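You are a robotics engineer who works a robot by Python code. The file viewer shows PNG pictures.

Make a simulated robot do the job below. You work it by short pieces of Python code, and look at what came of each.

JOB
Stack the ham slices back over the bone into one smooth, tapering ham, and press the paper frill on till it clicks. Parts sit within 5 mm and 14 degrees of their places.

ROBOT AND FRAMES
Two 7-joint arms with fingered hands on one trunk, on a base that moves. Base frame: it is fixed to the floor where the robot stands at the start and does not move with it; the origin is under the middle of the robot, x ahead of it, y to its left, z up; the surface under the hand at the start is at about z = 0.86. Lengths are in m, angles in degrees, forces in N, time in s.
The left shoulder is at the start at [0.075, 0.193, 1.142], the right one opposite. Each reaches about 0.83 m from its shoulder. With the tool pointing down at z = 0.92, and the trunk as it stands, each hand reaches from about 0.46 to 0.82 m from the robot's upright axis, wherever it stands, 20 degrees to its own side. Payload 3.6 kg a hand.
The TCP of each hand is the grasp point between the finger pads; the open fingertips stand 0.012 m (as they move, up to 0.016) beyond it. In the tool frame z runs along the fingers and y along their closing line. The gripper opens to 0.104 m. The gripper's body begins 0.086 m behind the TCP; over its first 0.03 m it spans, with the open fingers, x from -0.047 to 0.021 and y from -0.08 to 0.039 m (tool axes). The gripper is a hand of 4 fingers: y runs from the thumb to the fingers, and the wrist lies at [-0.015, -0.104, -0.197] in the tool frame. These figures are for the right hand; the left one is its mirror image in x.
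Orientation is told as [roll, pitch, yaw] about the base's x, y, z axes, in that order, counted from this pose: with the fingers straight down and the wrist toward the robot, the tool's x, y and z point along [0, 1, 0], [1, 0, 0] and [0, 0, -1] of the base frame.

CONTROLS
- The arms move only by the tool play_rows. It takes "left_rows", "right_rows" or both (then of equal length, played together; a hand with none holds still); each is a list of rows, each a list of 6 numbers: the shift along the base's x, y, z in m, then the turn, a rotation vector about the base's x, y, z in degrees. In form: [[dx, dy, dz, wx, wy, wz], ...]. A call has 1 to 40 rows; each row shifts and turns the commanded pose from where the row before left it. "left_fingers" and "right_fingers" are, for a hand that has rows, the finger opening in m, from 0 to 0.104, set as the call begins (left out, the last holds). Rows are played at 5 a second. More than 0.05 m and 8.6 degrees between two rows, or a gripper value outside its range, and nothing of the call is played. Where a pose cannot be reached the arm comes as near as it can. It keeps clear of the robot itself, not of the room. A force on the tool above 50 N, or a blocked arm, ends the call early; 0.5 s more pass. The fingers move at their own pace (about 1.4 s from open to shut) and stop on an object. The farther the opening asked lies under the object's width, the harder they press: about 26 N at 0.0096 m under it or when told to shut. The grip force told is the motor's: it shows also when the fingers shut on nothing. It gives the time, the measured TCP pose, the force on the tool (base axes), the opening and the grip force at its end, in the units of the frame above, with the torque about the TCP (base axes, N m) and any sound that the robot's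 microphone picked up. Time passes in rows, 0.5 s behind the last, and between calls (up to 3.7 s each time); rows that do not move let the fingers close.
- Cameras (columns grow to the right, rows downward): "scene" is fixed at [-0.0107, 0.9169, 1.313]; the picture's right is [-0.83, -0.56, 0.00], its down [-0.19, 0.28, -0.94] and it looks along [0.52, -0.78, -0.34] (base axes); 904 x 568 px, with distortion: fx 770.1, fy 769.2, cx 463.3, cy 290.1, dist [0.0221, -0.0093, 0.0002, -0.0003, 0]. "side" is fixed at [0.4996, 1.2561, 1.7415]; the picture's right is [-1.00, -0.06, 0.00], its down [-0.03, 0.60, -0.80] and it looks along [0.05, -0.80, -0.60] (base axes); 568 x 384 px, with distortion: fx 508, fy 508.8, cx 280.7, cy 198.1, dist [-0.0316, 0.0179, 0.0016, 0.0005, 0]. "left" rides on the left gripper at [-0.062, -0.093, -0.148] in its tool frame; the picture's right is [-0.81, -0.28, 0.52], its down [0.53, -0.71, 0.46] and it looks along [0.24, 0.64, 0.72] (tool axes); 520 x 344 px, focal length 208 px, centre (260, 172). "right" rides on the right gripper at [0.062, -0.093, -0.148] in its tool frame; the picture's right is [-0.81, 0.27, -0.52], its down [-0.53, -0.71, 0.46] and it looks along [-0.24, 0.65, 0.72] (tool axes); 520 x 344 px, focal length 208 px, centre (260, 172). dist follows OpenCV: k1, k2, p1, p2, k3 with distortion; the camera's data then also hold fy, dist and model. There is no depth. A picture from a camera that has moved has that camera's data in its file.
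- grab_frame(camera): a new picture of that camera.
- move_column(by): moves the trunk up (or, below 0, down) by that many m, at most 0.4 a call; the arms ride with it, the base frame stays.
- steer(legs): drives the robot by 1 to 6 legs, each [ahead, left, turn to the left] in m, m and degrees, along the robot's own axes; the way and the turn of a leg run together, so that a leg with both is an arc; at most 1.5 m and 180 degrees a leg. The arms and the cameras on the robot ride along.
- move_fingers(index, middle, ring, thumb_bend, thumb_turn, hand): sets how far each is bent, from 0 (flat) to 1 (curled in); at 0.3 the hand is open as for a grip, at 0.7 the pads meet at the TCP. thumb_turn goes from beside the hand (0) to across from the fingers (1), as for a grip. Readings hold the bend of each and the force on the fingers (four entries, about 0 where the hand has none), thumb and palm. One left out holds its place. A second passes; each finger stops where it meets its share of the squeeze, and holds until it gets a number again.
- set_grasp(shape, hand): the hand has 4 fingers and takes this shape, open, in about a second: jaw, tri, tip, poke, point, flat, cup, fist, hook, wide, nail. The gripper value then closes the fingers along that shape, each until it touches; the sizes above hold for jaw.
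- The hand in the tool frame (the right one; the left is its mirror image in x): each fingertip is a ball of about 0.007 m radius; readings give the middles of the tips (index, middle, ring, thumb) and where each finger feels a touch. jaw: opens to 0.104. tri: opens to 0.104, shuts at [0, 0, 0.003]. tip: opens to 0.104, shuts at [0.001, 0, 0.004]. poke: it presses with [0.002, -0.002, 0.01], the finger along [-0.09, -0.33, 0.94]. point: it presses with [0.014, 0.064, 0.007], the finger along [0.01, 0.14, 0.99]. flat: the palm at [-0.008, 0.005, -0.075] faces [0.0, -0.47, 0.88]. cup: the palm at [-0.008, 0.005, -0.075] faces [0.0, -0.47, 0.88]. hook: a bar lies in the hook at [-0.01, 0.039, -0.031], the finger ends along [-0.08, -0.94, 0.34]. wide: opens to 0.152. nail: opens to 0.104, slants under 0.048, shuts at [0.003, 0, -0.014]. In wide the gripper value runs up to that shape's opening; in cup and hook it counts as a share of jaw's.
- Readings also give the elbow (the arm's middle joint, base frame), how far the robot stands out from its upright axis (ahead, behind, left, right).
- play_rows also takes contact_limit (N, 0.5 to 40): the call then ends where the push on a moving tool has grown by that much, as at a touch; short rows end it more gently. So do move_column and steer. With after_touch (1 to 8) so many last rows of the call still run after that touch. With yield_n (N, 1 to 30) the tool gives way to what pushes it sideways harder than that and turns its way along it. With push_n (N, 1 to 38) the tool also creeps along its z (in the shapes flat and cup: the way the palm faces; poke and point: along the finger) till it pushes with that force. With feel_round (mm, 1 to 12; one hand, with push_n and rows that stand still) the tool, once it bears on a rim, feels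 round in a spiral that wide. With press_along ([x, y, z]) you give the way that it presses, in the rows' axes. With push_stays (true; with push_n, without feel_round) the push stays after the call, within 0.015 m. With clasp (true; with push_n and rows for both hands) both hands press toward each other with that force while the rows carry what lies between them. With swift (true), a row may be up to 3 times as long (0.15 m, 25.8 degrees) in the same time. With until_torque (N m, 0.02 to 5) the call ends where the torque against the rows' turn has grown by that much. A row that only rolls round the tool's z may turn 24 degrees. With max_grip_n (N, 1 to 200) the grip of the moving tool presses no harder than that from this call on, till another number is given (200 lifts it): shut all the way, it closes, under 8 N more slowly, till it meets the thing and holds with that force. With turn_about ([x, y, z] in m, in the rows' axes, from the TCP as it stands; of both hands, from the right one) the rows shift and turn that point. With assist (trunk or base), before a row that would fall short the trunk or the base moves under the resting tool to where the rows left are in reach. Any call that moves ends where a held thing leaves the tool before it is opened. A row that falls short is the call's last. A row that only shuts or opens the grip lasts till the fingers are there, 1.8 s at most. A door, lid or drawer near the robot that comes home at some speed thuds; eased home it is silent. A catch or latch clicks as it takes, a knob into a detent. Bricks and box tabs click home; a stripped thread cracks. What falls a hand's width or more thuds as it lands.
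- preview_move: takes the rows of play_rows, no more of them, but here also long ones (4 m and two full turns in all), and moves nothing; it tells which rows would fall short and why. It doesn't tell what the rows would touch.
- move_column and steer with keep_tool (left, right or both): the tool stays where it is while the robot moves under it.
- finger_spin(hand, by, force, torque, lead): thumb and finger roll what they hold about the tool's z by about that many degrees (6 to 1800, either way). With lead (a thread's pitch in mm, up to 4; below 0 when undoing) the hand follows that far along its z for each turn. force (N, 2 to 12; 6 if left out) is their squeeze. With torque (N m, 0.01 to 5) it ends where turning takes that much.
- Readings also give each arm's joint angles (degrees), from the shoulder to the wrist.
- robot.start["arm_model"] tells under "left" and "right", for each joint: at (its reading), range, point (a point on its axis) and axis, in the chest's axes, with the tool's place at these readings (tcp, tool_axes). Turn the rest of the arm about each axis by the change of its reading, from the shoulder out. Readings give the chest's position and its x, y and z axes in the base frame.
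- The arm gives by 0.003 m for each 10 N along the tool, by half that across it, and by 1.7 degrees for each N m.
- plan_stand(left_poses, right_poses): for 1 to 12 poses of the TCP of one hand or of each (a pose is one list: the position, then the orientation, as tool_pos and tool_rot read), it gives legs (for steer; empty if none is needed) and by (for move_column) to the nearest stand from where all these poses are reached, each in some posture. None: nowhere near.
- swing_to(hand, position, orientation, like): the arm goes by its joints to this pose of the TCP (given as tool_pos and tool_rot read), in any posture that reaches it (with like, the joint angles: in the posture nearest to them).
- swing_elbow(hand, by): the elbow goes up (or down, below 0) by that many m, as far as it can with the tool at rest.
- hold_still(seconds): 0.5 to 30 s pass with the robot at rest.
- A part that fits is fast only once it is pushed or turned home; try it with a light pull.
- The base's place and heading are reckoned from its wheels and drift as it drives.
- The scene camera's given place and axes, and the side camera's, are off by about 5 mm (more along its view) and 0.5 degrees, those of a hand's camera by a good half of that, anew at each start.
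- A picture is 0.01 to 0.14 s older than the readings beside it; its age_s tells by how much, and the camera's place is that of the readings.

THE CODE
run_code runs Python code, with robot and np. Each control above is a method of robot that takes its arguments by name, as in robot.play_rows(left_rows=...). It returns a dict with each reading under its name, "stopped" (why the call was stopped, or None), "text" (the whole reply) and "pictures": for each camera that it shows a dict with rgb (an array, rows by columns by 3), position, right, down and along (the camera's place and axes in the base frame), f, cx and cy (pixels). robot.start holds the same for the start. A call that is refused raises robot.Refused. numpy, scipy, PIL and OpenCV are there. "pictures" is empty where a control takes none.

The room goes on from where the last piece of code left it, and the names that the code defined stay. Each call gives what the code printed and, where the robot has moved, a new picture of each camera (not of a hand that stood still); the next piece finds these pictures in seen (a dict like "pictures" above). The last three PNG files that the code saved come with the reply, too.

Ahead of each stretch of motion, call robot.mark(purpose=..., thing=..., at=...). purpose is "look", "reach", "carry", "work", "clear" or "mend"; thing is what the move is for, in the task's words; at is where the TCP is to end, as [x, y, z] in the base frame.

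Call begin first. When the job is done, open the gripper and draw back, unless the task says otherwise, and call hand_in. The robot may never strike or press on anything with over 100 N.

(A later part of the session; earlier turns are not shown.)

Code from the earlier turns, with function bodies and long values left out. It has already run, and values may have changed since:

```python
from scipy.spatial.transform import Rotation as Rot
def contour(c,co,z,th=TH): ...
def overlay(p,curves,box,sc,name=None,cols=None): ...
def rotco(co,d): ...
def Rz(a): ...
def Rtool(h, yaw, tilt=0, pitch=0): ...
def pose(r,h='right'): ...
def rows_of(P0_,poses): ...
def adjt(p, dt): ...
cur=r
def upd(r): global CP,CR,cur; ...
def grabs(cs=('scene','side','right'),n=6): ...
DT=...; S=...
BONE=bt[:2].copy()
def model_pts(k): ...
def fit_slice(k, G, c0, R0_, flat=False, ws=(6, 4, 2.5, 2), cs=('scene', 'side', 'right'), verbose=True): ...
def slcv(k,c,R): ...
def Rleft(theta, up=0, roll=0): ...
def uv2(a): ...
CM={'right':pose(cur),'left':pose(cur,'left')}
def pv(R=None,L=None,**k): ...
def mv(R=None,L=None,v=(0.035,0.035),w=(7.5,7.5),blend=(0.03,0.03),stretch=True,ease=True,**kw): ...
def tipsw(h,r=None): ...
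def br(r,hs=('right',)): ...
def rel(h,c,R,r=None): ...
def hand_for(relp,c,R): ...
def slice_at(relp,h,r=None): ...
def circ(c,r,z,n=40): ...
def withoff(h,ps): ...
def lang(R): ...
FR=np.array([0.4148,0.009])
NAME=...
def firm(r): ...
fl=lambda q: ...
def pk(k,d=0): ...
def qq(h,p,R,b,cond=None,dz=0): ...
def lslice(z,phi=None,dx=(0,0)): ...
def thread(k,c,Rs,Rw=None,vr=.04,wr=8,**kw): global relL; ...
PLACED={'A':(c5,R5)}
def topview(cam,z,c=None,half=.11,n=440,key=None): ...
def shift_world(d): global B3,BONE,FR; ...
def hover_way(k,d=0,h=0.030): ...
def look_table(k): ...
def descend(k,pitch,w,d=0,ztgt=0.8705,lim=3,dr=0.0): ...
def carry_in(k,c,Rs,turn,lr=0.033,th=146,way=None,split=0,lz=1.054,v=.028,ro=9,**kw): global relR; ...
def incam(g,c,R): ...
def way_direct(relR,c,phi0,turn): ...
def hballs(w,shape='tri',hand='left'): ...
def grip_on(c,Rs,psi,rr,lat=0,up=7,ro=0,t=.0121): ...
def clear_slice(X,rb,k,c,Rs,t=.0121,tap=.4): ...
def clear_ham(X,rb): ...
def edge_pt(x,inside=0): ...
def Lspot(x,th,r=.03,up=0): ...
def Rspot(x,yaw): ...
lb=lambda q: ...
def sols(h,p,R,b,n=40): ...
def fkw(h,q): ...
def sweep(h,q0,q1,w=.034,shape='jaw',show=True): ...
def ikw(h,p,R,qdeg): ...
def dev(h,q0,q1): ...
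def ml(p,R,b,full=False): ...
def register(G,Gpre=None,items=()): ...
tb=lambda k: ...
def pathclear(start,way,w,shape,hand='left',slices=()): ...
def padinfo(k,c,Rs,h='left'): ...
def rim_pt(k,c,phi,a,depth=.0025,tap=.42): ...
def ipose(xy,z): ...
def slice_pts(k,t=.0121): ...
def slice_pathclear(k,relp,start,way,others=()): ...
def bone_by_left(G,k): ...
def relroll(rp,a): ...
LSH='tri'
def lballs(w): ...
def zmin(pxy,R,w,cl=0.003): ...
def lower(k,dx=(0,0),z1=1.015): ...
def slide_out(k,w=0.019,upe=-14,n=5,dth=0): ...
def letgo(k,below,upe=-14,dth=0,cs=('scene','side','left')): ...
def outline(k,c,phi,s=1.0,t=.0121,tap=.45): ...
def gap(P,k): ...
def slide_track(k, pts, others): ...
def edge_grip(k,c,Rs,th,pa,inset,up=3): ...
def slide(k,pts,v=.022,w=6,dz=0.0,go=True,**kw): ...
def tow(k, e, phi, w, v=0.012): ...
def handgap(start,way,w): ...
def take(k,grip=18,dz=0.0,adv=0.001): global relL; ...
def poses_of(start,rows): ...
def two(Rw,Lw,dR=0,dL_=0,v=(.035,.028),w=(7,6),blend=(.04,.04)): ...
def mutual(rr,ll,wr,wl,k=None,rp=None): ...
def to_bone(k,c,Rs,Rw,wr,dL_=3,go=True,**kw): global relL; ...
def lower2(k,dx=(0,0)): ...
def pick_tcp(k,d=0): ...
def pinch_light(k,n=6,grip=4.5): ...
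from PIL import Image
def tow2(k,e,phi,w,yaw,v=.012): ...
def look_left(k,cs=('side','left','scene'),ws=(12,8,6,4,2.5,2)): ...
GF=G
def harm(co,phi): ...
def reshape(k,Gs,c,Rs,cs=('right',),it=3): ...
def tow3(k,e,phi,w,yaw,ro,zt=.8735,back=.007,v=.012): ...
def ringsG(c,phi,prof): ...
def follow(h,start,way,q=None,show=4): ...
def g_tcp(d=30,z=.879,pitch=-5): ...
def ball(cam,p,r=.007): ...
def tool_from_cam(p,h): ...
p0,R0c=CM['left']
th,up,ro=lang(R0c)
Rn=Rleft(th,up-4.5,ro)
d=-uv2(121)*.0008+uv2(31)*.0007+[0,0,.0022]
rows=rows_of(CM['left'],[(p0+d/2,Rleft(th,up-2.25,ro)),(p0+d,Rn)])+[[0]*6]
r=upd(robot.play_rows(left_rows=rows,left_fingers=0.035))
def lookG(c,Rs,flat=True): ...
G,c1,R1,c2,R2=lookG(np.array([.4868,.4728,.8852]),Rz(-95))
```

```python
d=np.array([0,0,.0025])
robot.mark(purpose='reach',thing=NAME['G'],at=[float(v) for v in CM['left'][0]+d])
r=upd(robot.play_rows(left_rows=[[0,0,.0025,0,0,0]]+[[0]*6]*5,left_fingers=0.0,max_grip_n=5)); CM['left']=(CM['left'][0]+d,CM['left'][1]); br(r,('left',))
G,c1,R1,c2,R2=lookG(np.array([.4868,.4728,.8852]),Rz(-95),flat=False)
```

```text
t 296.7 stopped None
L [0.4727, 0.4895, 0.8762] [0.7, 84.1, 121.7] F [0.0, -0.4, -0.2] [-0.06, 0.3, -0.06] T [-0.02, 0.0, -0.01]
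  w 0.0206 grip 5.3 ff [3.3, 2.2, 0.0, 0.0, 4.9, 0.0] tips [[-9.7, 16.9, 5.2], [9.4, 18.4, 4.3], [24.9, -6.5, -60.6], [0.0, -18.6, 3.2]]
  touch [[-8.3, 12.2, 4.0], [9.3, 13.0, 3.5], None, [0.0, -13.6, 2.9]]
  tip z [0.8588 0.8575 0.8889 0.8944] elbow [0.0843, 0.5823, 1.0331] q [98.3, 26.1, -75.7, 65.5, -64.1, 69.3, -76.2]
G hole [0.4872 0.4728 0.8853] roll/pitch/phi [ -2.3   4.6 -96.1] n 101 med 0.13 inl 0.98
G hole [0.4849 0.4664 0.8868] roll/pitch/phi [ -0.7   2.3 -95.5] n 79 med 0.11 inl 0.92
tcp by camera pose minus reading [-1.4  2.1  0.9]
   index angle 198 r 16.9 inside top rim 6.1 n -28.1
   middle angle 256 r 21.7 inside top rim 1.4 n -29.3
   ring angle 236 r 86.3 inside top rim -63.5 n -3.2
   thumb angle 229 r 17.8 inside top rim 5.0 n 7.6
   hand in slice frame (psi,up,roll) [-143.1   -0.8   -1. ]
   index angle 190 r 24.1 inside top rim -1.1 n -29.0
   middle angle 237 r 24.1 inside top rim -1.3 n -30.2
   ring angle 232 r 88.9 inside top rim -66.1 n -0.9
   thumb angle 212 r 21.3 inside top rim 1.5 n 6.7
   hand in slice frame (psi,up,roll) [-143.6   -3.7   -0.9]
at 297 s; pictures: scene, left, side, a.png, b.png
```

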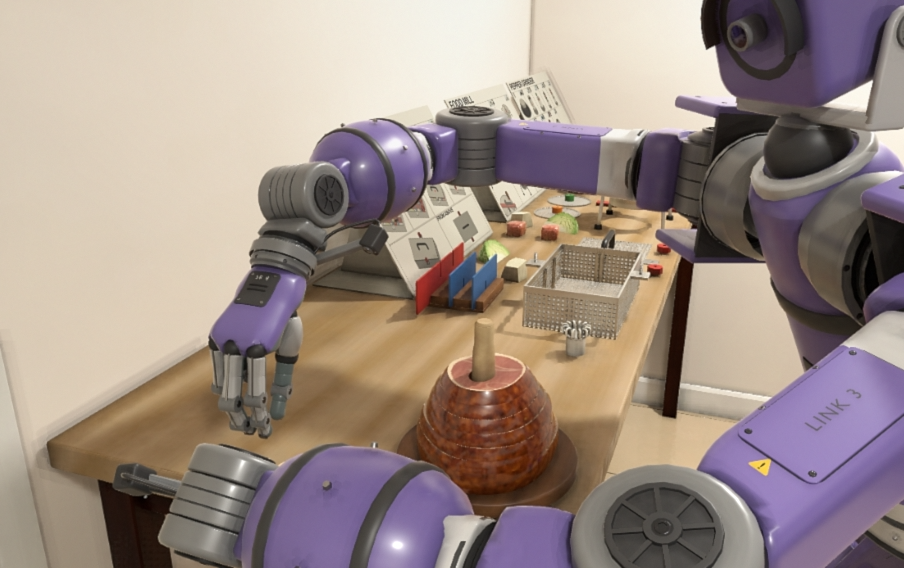

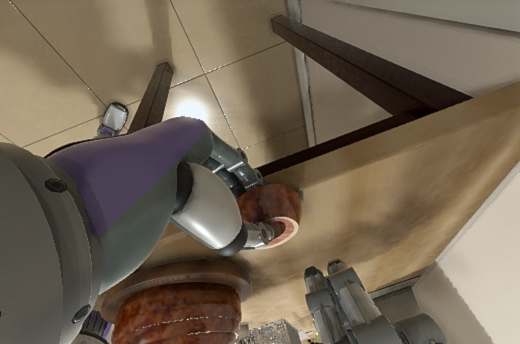

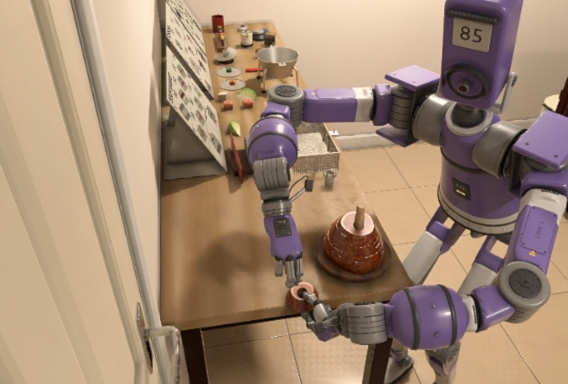

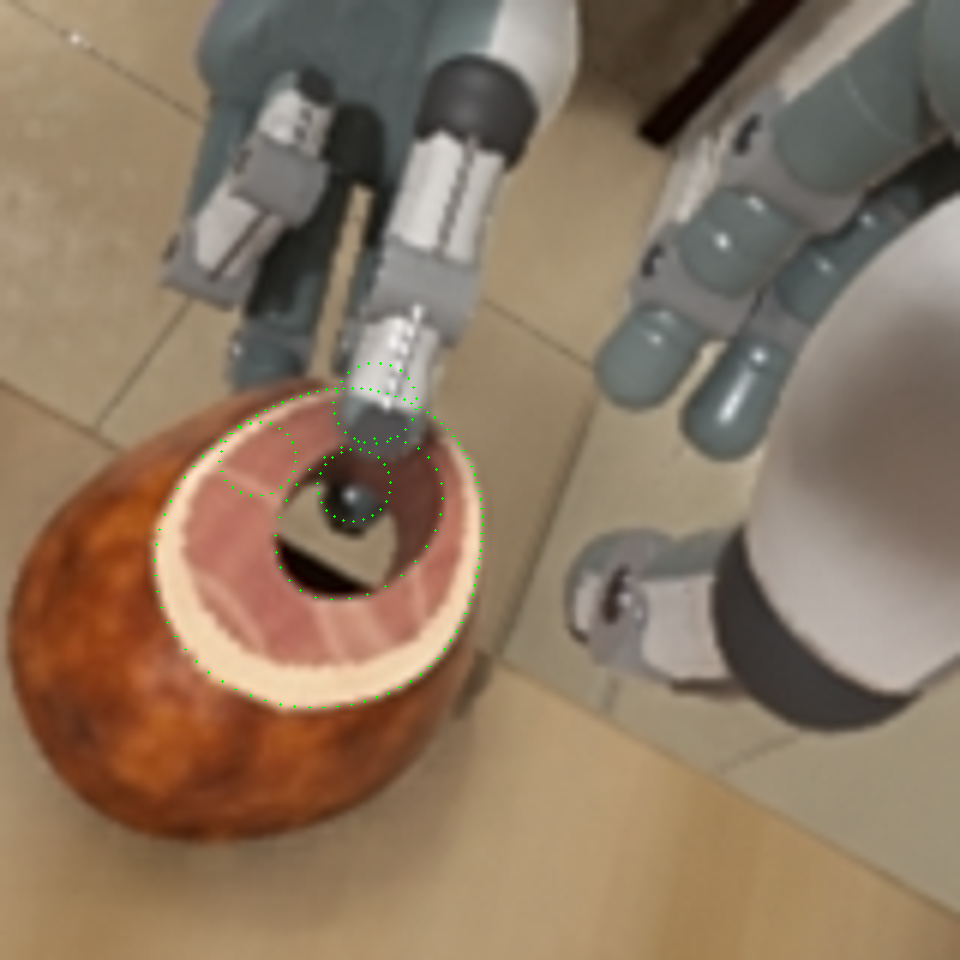

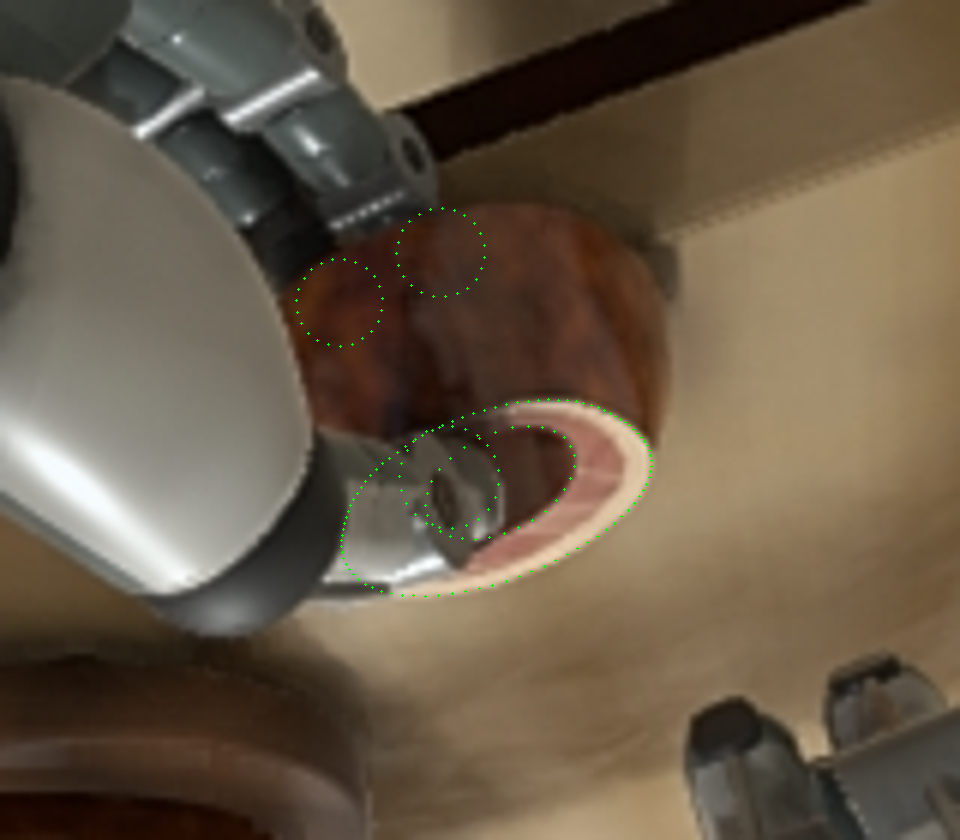

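```python
cG_,RG_=c1.copy(),R1.copy()
b=cur['robot x, y, heading']; print(FR)
for p,yaw in [((.52,.30,1.0),125),((.50,.22,1.0),130),((.50,.22,1.0),150),((.47,.15,1.0),120),((.47,.15,1.0),140),((.47,.15,1.0),160)]:
    print(p,yaw,qq('right',p,Rtool('right',yaw,0,-4),b))
for yaw in range(-60,300,20):
    print(yaw,qq('right',(.4142,.008,.877),Rtool('right',yaw,0,0),b),'|',qq('right',(.4142,.008,.95),Rtool('right',yaw,0,0),b),'| bone',qq('right',(*BONE,1.022),Rtool('right',yaw,0,0),b),qq('right',(*BONE,1.065),Rtool('right',yaw,0,0),b))
Image.fromarray(GF['scene']['rgb'].astype(np.uint8)).crop((545,305,610,365)).resize((65*15,60*15),Image.BICUBIC).save('a.png')
Image.fromarray(G['scene']['rgb'].astype(np.uint8)).crop((545,305,610,365)).resize((65*15,60*15),Image.BICUBIC).save('a.png')
Image.fromarray(G['side']['rgb'].astype(np.uint8)).crop((305,150,355,195)).resize((50*18,45*18),Image.BICUBIC).save('b.png')
```

```text
[0.4142 0.0081]
(0.52, 0.3, 1.0) 125 ([119.0, 68.0, -80.0, 106.0, 121.0, -69.0, -46.0], 38, [0.53, -0.07, 1.14])
(0.5, 0.22, 1.0) 130 ([119.0, 82.0, -80.0, 115.0, 127.0, -73.0, -54.0], 28, [0.5, -0.13, 1.15])
(0.5, 0.22, 1.0) 150 ([117.0, 74.0, -78.0, 107.0, 131.0, -86.0, -71.0], 29, [0.52, -0.1, 1.14])
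(0.47, 0.15, 1.0) 120 ([124.0, 100.0, -83.0, 129.0, 127.0, -71.0, -50.0], 14, [0.43, -0.21, 1.14])
(0.47, 0.15, 1.0) 140 ([120.0, 93.0, -81.0, 122.0, 132.0, -81.0, -66.0], 21, [0.46, -0.18, 1.15])
(0.47, 0.15, 1.0) 160 ([118.0, 85.0, -79.0, 117.0, 135.0, -92.0, -80.0], 22, [0.49, -0.15, 1.15])
-60 None | None | bone ([146.0, 15.0, -102.0, 110.0, 122.0, -113.0, -165.0], 1, [0.47, 0.19, 1.27]) ([153.0, 14.0, -102.0, 107.0, 127.0, -115.0, -169.0], 0, [0.46, 0.18, 1.3])
-40 None | None | bone ([164.0, 10.0, -116.0, 117.0, 121.0, -96.0, 172.0], 0, [0.42, 0.18, 1.35]) ([166.0, 12.0, -112.0, 114.0, 123.0, -103.0, 169.0], 2, [0.42, 0.16, 1.36])
-20 None | None | bone ([159.0, 15.0, -108.0, 125.0, 108.0, -100.0, 163.0], 9, [0.45, 0.17, 1.33]) ([162.0, 17.0, -104.0, 122.0, 112.0, -105.0, 158.0], 7, [0.45, 0.15, 1.34])
0 None | None | bone ([155.0, 21.0, -103.0, 133.0, 97.0, -101.0, 150.0], 11, [0.47, 0.15, 1.31]) ([159.0, 22.0, -98.0, 130.0, 102.0, -105.0, 144.0], 10, [0.47, 0.13, 1.33])
20 None | None | bone ([150.0, 28.0, -98.0, 140.0, 86.0, -100.0, 133.0], 4, [0.5, 0.12, 1.28]) ([154.0, 29.0, -92.0, 136.0, 92.0, -102.0, 127.0], 7, [0.49, 0.11, 1.3])
40 None | None | bone None ([148.0, 37.0, -86.0, 141.0, 85.0, -97.0, 107.0], 3, [0.52, 0.08, 1.27])
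60 None | None | bone None ([139.0, 45.0, -78.0, 143.0, 82.0, -90.0, 83.0], 1, [0.54, 0.05, 1.23])
80 None | None | bone None ([133.0, 52.0, -73.0, 141.0, 86.0, -80.0, 57.0], 3, [0.54, 0.02, 1.2])
100 ([112.0, 138.0, -104.0, 141.0, 114.0, -54.0, -68.0], 2, [0.24, -0.28, 1.16]) | ([116.0, 141.0, -87.0, 143.0, 124.0, -68.0, -61.0], 1, [0.23, -0.28, 1.16]) | bone ([124.0, 57.0, -76.0, 139.0, 87.0, -67.0, 30.0], 4, [0.55, -0.01, 1.16]) ([129.0, 55.0, -71.0, 136.0, 95.0, -72.0, 29.0], 8, [0.54, -0.0, 1.18])
120 ([100.0, 129.0, -97.0, 137.0, 123.0, -57.0, -87.0], 7, [0.3, -0.27, 1.2]) | ([113.0, 133.0, -86.0, 139.0, 128.0, -75.0, -76.0], 5, [0.27, -0.28, 1.17]) | bone ([120.0, 56.0, -73.0, 132.0, 101.0, -66.0, 2.0], 11, [0.55, -0.0, 1.15]) ([132.0, 56.0, -77.0, 129.0, 109.0, -66.0, 1.0], 14, [0.54, -0.0, 1.19])
140 ([97.0, 121.0, -92.0, 134.0, 124.0, -66.0, -99.0], 9, [0.34, -0.26, 1.19]) | ([107.0, 125.0, -82.0, 136.0, 131.0, -81.0, -90.0], 8, [0.32, -0.27, 1.18]) | bone ([125.0, 54.0, -79.0, 124.0, 116.0, -66.0, -26.0], 19, [0.55, 0.01, 1.16]) ([128.0, 52.0, -75.0, 121.0, 120.0, -71.0, -24.0], 22, [0.55, 0.02, 1.18])
160 ([92.0, 114.0, -86.0, 133.0, 122.0, -75.0, -108.0], 11, [0.38, -0.24, 1.19]) | ([100.0, 118.0, -76.0, 135.0, 131.0, -88.0, -102.0], 9, [0.36, -0.25, 1.19]) | bone ([122.0, 48.0, -77.0, 116.0, 124.0, -76.0, -47.0], 27, [0.55, 0.04, 1.15]) ([125.0, 46.0, -73.0, 114.0, 128.0, -81.0, -44.0], 30, [0.55, 0.05, 1.17])
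180 ([89.0, 108.0, -80.0, 133.0, 118.0, -83.0, -116.0], 10, [0.41, -0.22, 1.18]) | ([94.0, 111.0, -69.0, 135.0, 129.0, -95.0, -112.0], 8, [0.39, -0.23, 1.19]) | bone ([121.0, 41.0, -77.0, 109.0, 129.0, -87.0, -64.0], 27, [0.55, 0.08, 1.15]) ([125.0, 40.0, -73.0, 106.0, 133.0, -91.0, -61.0], 23, [0.54, 0.08, 1.17])
200 ([86.0, 102.0, -76.0, 136.0, 112.0, -92.0, -124.0], 8, [0.43, -0.21, 1.17]) | ([90.0, 105.0, -63.0, 137.0, 125.0, -103.0, -120.0], 6, [0.42, -0.22, 1.18]) | bone ([124.0, 35.0, -81.0, 104.0, 133.0, -96.0, -81.0], 18, [0.54, 0.11, 1.17]) ([128.0, 34.0, -78.0, 101.0, 137.0, -100.0, -79.0], 15, [0.53, 0.12, 1.19])
220 ([116.0, 96.0, -102.0, 139.0, 105.0, -104.0, -131.0], 4, [0.45, -0.19, 1.14]) | ([89.0, 99.0, -60.0, 141.0, 121.0, -110.0, -128.0], 2, [0.44, -0.2, 1.17]) | bone ([130.0, 29.0, -88.0, 100.0, 136.0, -103.0, -99.0], 12, [0.53, 0.14, 1.19]) ([137.0, 28.0, -90.0, 97.0, 142.0, -104.0, -100.0], 10, [0.52, 0.14, 1.23])
240 None | None | bone ([138.0, 23.0, -98.0, 99.0, 138.0, -106.0, -119.0], 9, [0.51, 0.16, 1.23]) ([142.0, 23.0, -96.0, 96.0, 142.0, -110.0, -118.0], 5, [0.5, 0.16, 1.25])
260 None | None | bone ([142.0, 19.0, -102.0, 100.0, 135.0, -109.0, -136.0], 5, [0.49, 0.18, 1.25]) ([146.0, 18.0, -100.0, 97.0, 139.0, -114.0, -136.0], 1, [0.48, 0.17, 1.27])
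280 None | None | bone ([145.0, 16.0, -103.0, 104.0, 129.0, -112.0, -151.0], 3, [0.48, 0.19, 1.26]) ([150.0, 16.0, -103.0, 101.0, 134.0, -115.0, -153.0], 0, [0.47, 0.18, 1.29])
at 297 s; pictures: a.png, b.png
```

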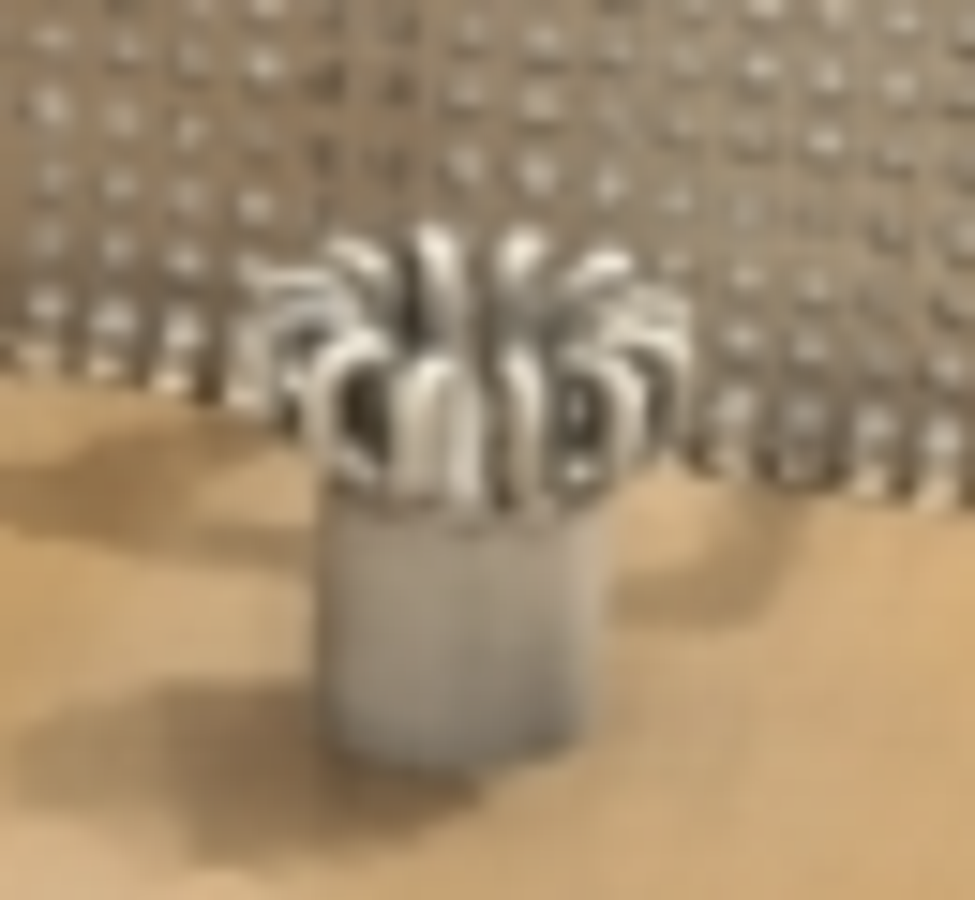

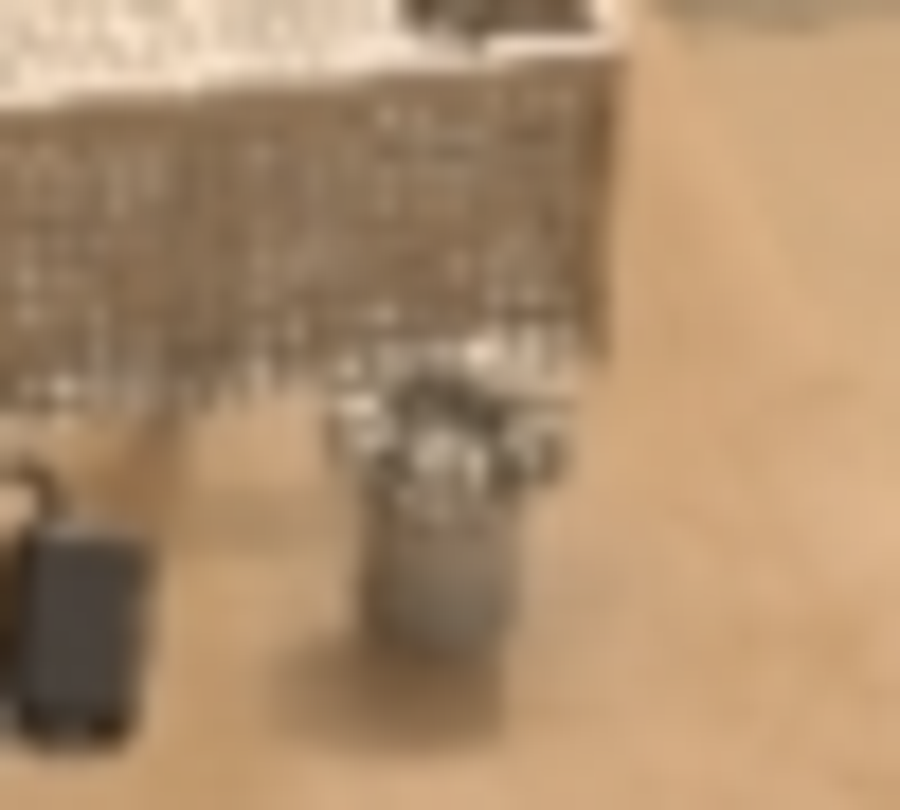

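```python
c=np.array([.4868,.4722,.8879]); Rs=Rot.from_euler('xyz',[-1.6,3.6,-95.8],degrees=True).as_matrix(); relL=rel('left',c,Rs); padinfo('G',c,Rs)
_sp=slice_pts
def slice_pts(k,t=.0121):
    if k!='G': return _sp(k,t)
    Xo,_=model_pts(k); return np.vstack([Xo[::3]*s+[0,0,-.026] for s in (1.5,1.2,.9,.65)]+[Xo[::3]*1.3+[0,0,-.013],Xo[::3]])
PT=-79; e=np.array([*BONE,1.082]); ph=-95.8
m0=c+(e-c)*.2; m0[2]=1.0; m=c+(e-c)*.52; m[2]=1.092
Lw=withoff('left',[hand_for(relL,c+[0,.002,.035],Rs),hand_for(relL,m0,Rz(ph+(PT-ph)*.3)),hand_for(relL,m,Rz(ph+(PT-ph)*.7)),hand_for(relL,e,Rz(PT))])
Rw=withoff('right',[(np.array([.565,.42,.985]),Rtool('right',112,0,-4)),(np.array([.555,.30,1.0]),Rtool('right',128,0,-4)),(np.array([.505,.21,1.0]),Rtool('right',142,0,-4))])
rr,ll=two(Rw,Lw,0,3); mu=mutual(rr,ll,.02,.021,'G',relL); print('mutual',mu,'slice',slice_pathclear('G',relL,CM['left'],Lw),'hand',pathclear(CM['left'],Lw,.021,LSH),'right',pathclear(CM['right'],Rw,.02,'tri','right'),np.round(lang(Lw[-1][1]),1))
t=robot.preview_move(right_rows=rr,left_rows=ll)['text']; print(len(rr),[l for l in t.split('\n') if 'fingertips' not in l])
p,R=lslice(1.0); print(zmin(p,R,0.031,0.002)+(1.0-p[2]), ml(*lslice(1.04),b,True))
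```

```text
index angle 197 r 17.7 inside top rim 5.2 n -30.3
   middle angle 253 r 21.9 inside top rim 1.1 n -31.5
   ring angle 236 r 86.3 inside top rim -63.5 n -4.0
   thumb angle 227 r 17.7 inside top rim 5.1 n 5.4
   hand in slice frame (psi,up,roll) [-143.3   -2.1   -0.9]
mutual [49, 74, 95, 101, 101, 106, 109, 111, 119, 120, 112, 105, 98, 93, 92, 92] slice {'bone': 26.3, 'stack': 58.9, 'board': 45.3, 'table': 1.8} hand {'bone': 11.8, 'stack': 43.6, 'board': 82.0, 'table': 4.5} right {'bone': 111.6, 'stack': 101.2, 'board': 120.0, 'table': 77.8} [137.6  -1.8  -1.1]
16 ['every row is in reach']
1.0393478535046072 ([130.0, 54.0, -102.0, 138.0, -83.0, 33.0, -6.0], 6)
at 297 s; pictures: scene, side
```

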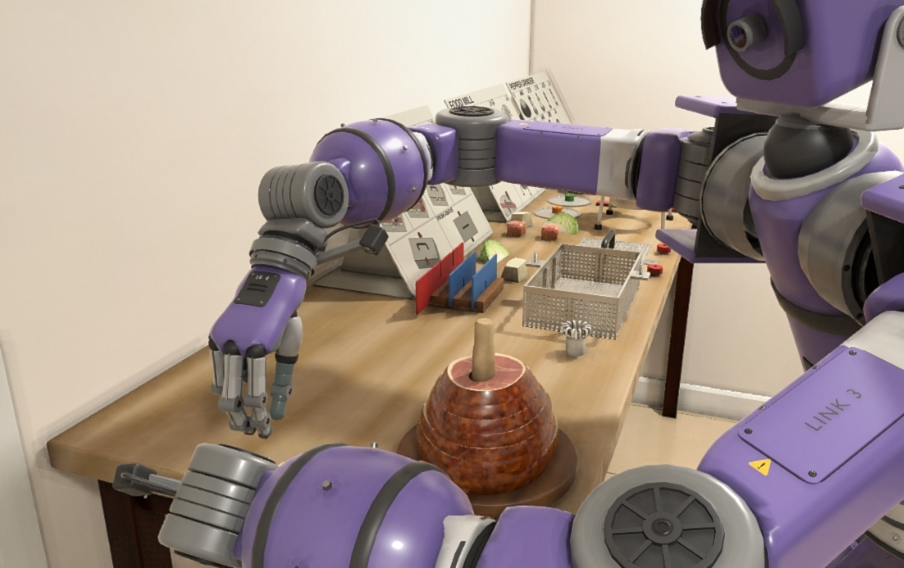

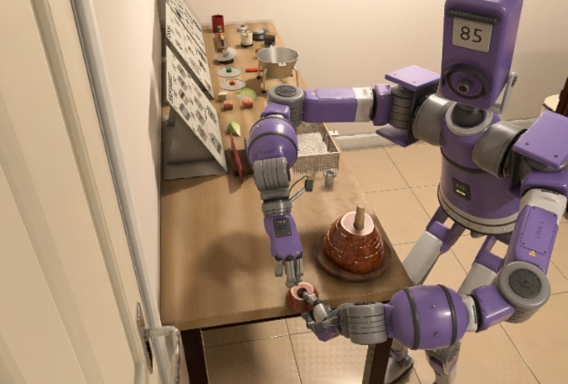

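```python
e=np.array([*BONE,1.082])+uv2(108)*.003
Lw=withoff('left',[hand_for(relL,c+[0,.002,.035],Rs),hand_for(relL,m0,Rz(ph+(PT-ph)*.3)),hand_for(relL,m,Rz(ph+(PT-ph)*.7)),hand_for(relL,e,Rz(PT))])
rr,ll=two(Rw,Lw,0,3,v=(.035,.026))
robot.mark(purpose='reach',thing=NAME['G'],at=[float(v) for v in CM['left'][0]])
r=upd(robot.play_rows(left_rows=[[0]*6]*2,left_fingers=0.0,max_grip_n=12)); br(r,('left',))
ff=r['left_finger forces']; tz=np.array(r['left_fingertips'])
if ff[4]>8 and min(ff[:2])>3 and (tz[:2,1].mean()-tz[3,1])>.033:
    robot.mark(purpose='carry',thing=NAME['G'],at=[float(v) for v in Lw[-1][0]])
    r=upd(robot.play_rows(right_rows=rr,left_rows=ll)); CM['right']=Rw[-1]; CM['left']=Lw[-1]; br(r,('left','right'))
    G=grabs(('scene','side','right','left'),3); cp,Rp=slice_at(relL,'left'); print(cp,Rot.from_matrix(Rp).as_euler('xyz',degrees=True).round(1))
    c,Rs=fit_slice('G',G,cp,Rp,cs=('side','left'),ws=(4,3,2,1.5)); c2,R2=fit_slice('G',G,cp,Rp,cs=('left',),ws=(4,3,2,1.5)); padinfo('G',c,Rs)
    bt=[circ(BONE,.0085,1.0316,20)]; bot=[contour(c[:2],rotco(S['G']['co'],np.arctan2(Rs[1,0],Rs[0,0])-S['G']['phi'])*1.48,c[2]-.026)]
    overlay(adjt(G['left'],DT['left']),slcv('G',c,Rs)+bt+slcv('F',*PLACED['F']),(190,110,340,280),6,'a.png'); overlay(adjt(G['right'],DT['right']),slcv('G',c,Rs)+bt+bot+slcv('F',*PLACED['F']),(0,0,520,344),2.5,'b.png'); overlay(adjt(G['side'],DT['side']),slcv('G',c,Rs)+bt,(320,160,400,240),12,'c.png')
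```

```text
t 297.5 stopped None
L [0.4727, 0.4895, 0.8762] [0.8, 84.1, 121.8] F [-0.2, 0.3, 0.2] [-0.03, 0.34, 0.15] T [0.0, -0.01, 0.01]
  w 0.0204 grip 12.1 ff [6.7, 5.0, 0.1, 0.0, 10.8, 0.0] tips [[-9.4, 17.1, 4.0], [9.4, 18.4, 4.3], [25.3, -4.4, -64.7], [0.0, -18.6, 3.2]]
  touch [[-9.1, 12.0, 4.6], [8.3, 13.5, 4.2], None, [0.3, -12.5, 3.2]]
  tip z [0.8588 0.8575 0.8873 0.8944] elbow [0.0843, 0.5823, 1.0331] q [98.3, 26.1, -75.7, 65.5, -64.1, 69.3, -76.2]
t 301.4 stopped None
L [0.3413, 0.3473, 1.0697] [36.3, 88.0, 173.8] F [0.3, 0.3, -1.9]  T [-0.04, 0.03, 0.01]
  w 0.0203 grip 12.0 ff [6.7, 5.1, 0.1, 0.0, 10.7, 0.0] tips [[-9.4, 17.1, 4.0], [9.4, 18.4, 4.3], [25.2, -4.5, -65.7], [0.0, -18.6, 3.2]]
  touch [[-7.7, 12.1, 4.0], [9.1, 13.1, 2.8], None, [-0.3, -13.1, 2.5]]
  tip z [1.0523 1.0514 1.0766 1.0882] elbow [-0.0522, 0.6212, 1.1298] q [115.7, 53.9, -75.6, 136.5, -78.6, 48.2, -5.3]
R [0.5028, 0.2121, 0.9999] [0.2, -4.0, 141.8] F [0.3, -0.2, 0.0]  T [0.04, -0.01, -0.01]
  w 0.0193 grip 0.0 ff [0.0, 0.0, 0.0, 0.0, 0.0, 0.1] tips [[8.1, 17.4, 4.1], [-8.0, 17.4, 4.3], [-25.9, -7.3, -55.5], [0.2, -18.5, 2.9]]
  tip z [0.9971 0.9968 1.0547 0.9957] elbow [0.5096, -0.1187, 1.1448] q [122.8, 78.6, -83.6, 110.3, 130.8, -80.9, -65.7]
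[0.3592 0.3355 1.083 ] [  0.1  -0.5 -79.2]
G hole [0.3576 0.3312 1.0814] roll/pitch/phi [  0.1  -1.1 -78.9] n 168 med 0.17 inl 0.99
G hole [0.3571 0.3321 1.0818] roll/pitch/phi [  0.4  -1.  -80.2] n 79 med 0.12 inl 0.97
   index angle 189 r 22.3 inside top rim 0.6 n -28.6
   middle angle 240 r 21.5 inside top rim 1.4 n -29.7
   ring angle 232 r 91.8 inside top rim -69.0 n -3.6
   thumb angle 213 r 19.1 inside top rim 3.7 n 7.2
   hand in slice frame (psi,up,roll) [-143.6   -2.5   -0.6]
at 301 s; pictures: scene, right, left, side, a.png, b.png, c.png
```

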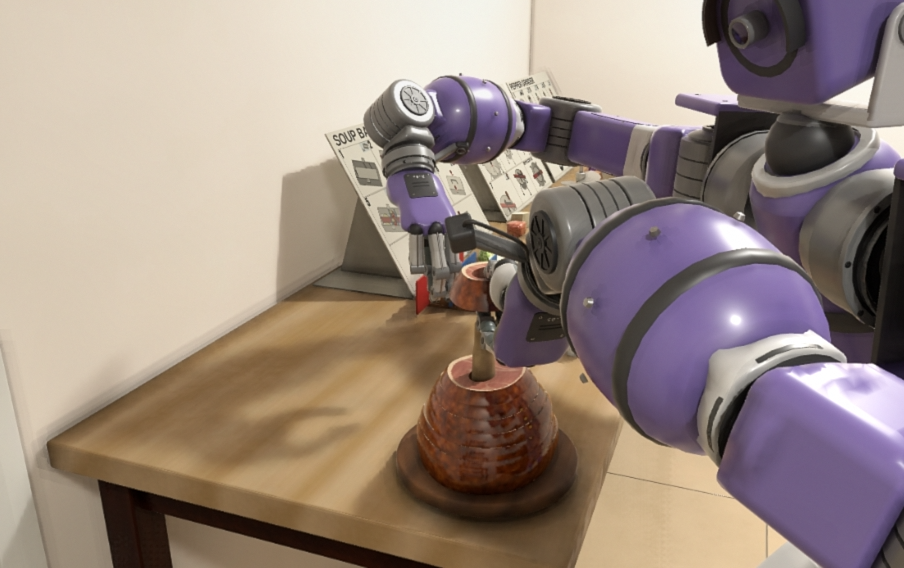

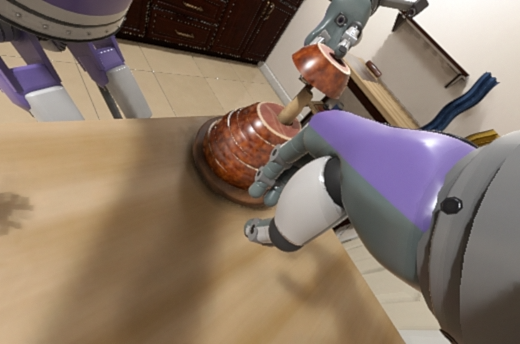

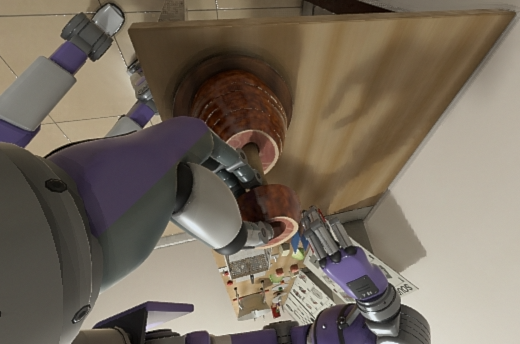

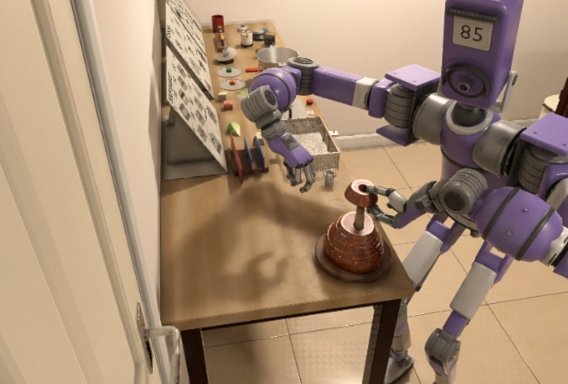

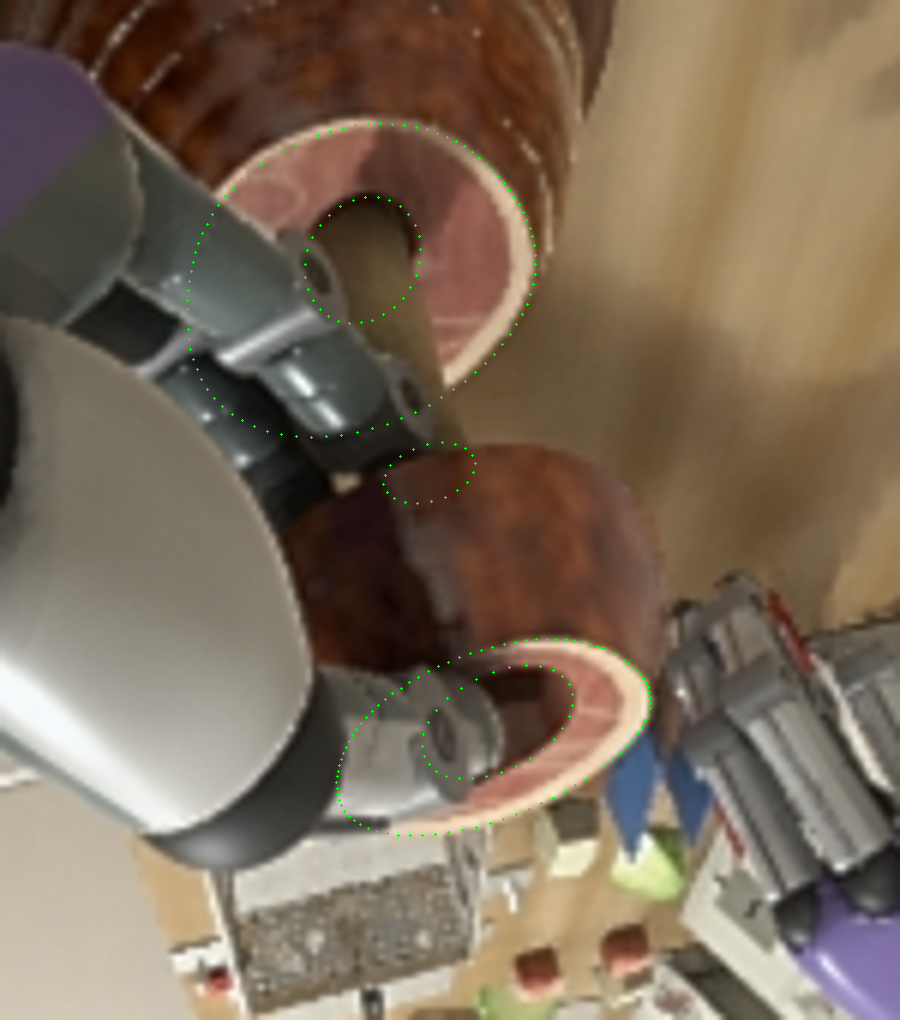

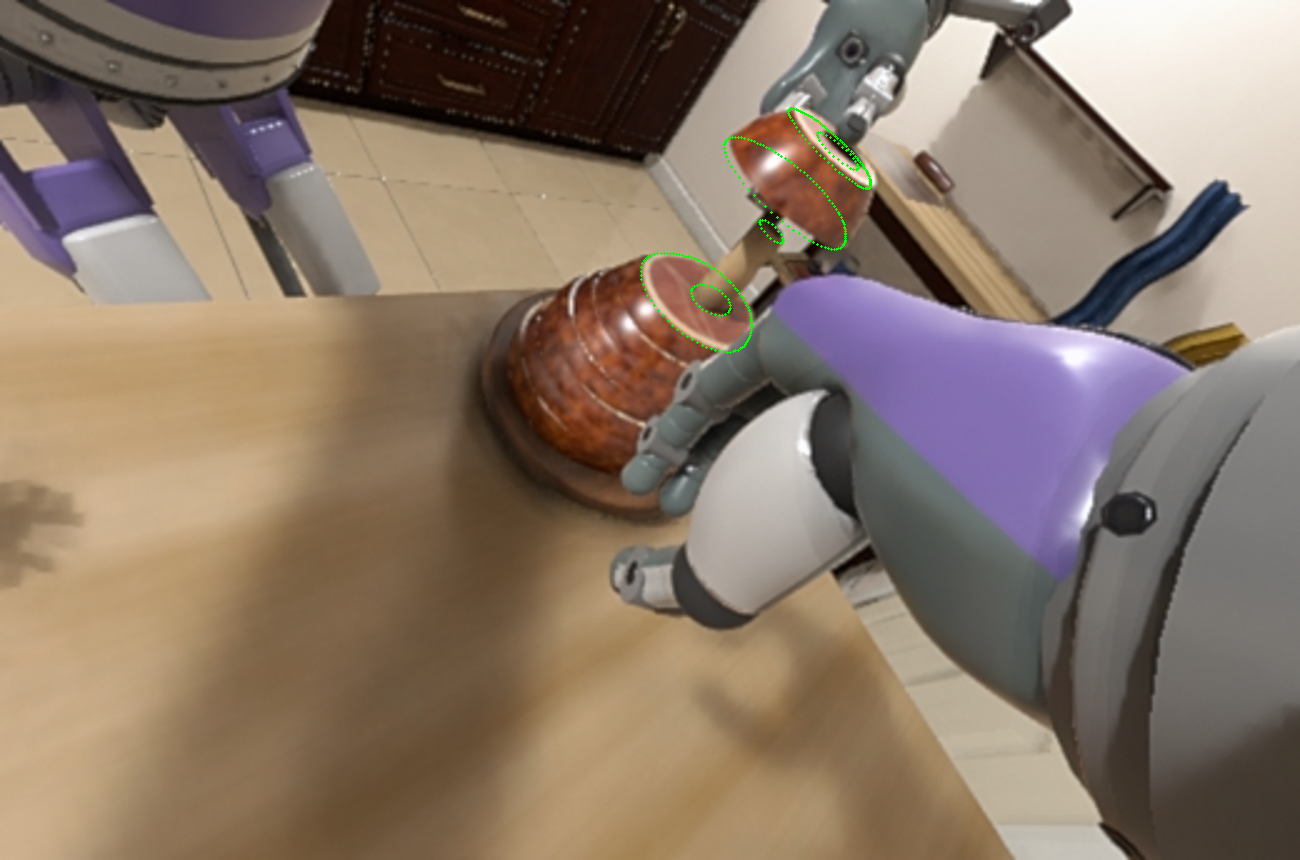

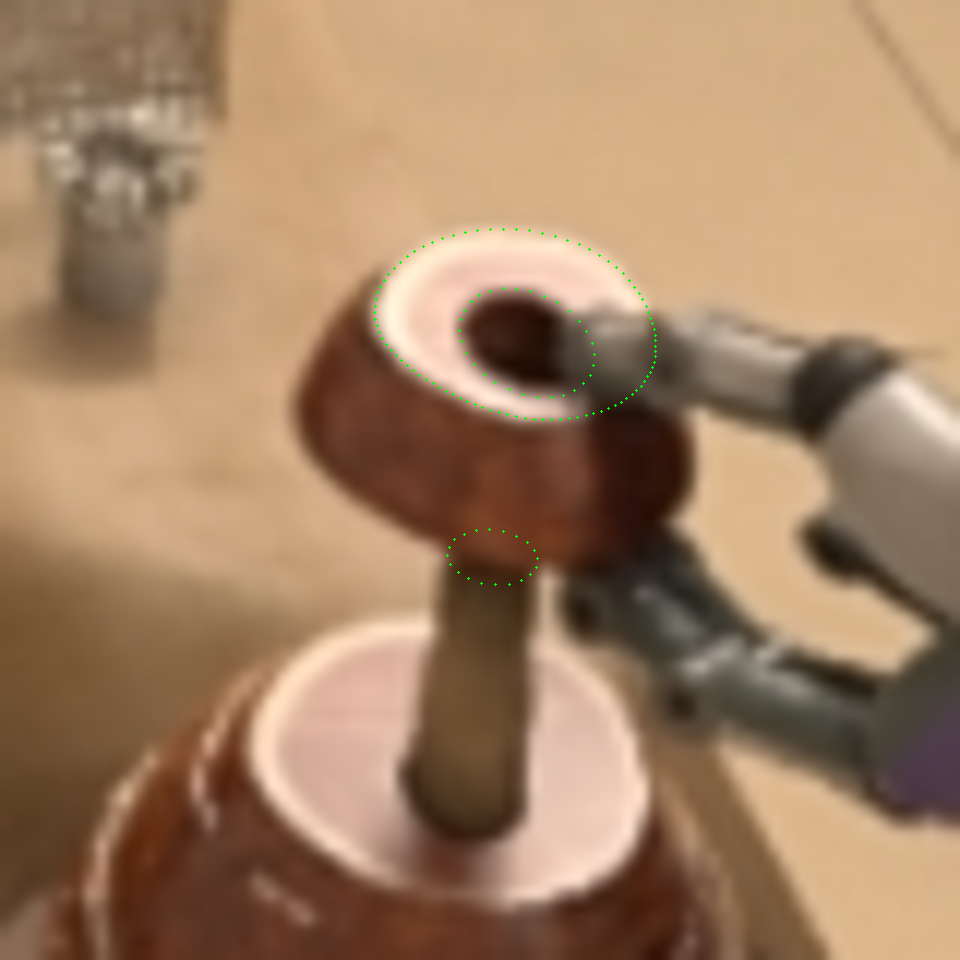

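```python
c,Rs=fit_slice('G',G,c,Rs,cs=('side','left','right'),ws=(3,2,1.5)); d=bone_by_left(G,'F')
relL=rel('left',c,Rs); dx=(0.0003,0.0022); PT=-78.5
p,R=lslice(1.0,dx=dx); zl=zmin(p,R,0.030,0.002)+(1.0-p[2]); print('release top z',zl,'bottom',zl-.026,np.round(lang(R),1))
Lw=withoff('left',[lslice(1.074,dx=dx),lslice(zl,dx=dx)]); print(pathclear(CM['left'],[lslice(1.074,dx=dx),lslice(zl,dx=dx)],.021,LSH))
if pv(L=Lw,v=(.03,.006),w=(7,2.5),blend=(.03,.003)):
    robot.mark(purpose='carry',thing=NAME['G']+' down the bone',at=[float(v) for v in Lw[-1][0]])
    r=mv(L=Lw,v=(.03,.006),w=(7,2.5),blend=(.03,.003),contact_limit=3); br(r,('left',))
    G=grabs(('scene','side','right','left'),3); cp,Rp=slice_at(relL,'left'); print(cp,Rot.from_matrix(Rp).as_euler('xyz',degrees=True).round(1))
    c,Rs=fit_slice('G',G,cp,Rp,cs=('side','left','right'),ws=(4,3,2,1.5)); padinfo('G',c,Rs)
    bt=[circ(BONE,.0085,1.0316,20)]
    overlay(adjt(G['left'],DT['left']),slcv('G',c,Rs)+bt+slcv('F',*PLACED['F']),(190,110,340,280),6,'a.png'); overlay(adjt(G['right'],DT['right']),slcv('G',c,Rs)+bt+slcv('F',*PLACED['F']),(220,20,380,160),6,'b.png'); overlay(adjt(G['side'],DT['side']),slcv('G',c,Rs)+bt,(320,170,400,250),12,'c.png')
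```

```text
G hole [0.3566 0.3339 1.083 ] roll/pitch/phi [ -0.4  -0.2 -78.3] n 259 med 0.28 inl 0.97
left cam sees stack offset [-1.4  1.5] phi -78.5
release top z 1.0388973686251848 bottom 1.0128973686251848 [137.3  -1.6  -0.7]
{'bone': -3.0, 'stack': 4.3, 'board': 97.9, 'table': 113.9}
rows 9 | ['every row is in reach']
t 303.6 stopped None
L [0.3457, 0.3499, 1.0263] [19.7, 88.3, 156.8] F [-1.7, 0.2, 0.7]  T [0.0, 0.0, -0.01]
  w 0.0203 grip 11.8 ff [7.0, 5.8, 0.0, 0.0, 11.9, 0.0] tips [[-8.0, 16.5, 3.9], [9.2, 17.3, 1.8], [25.2, -4.5, -65.7], [0.0, -18.6, 3.2]]
  touch [[-7.7, 12.1, 4.7], [9.3, 12.3, 3.5], None, [0.2, -14.0, 3.2]]
  tip z [1.0096 1.009  1.0329 1.0448] elbow [-0.05, 0.6204, 1.1055] q [109.8, 53.9, -79.1, 136.2, -86.0, 45.1, -7.5]
[0.3608 0.3363 1.0396] [  0.1   0.1 -78.7]
G hole [0.3606 0.3358 1.0401] roll/pitch/phi [ -0.2   0.3 -82.6] n 261 med 0.26 inl 0.99
   index angle 194 r 18.7 inside top rim 4.2 n -30.6
   middle angle 245 r 21.1 inside top rim 1.8 n -31.2
   ring angle 236 r 89.6 inside top rim -66.8 n -7.8
   thumb angle 218 r 16.9 inside top rim 5.9 n 4.6
   hand in slice frame (psi,up,roll) [-140.3   -1.2   -0.6]
at 304 s; pictures: scene, left, side, a.png, b.png, c.png
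```

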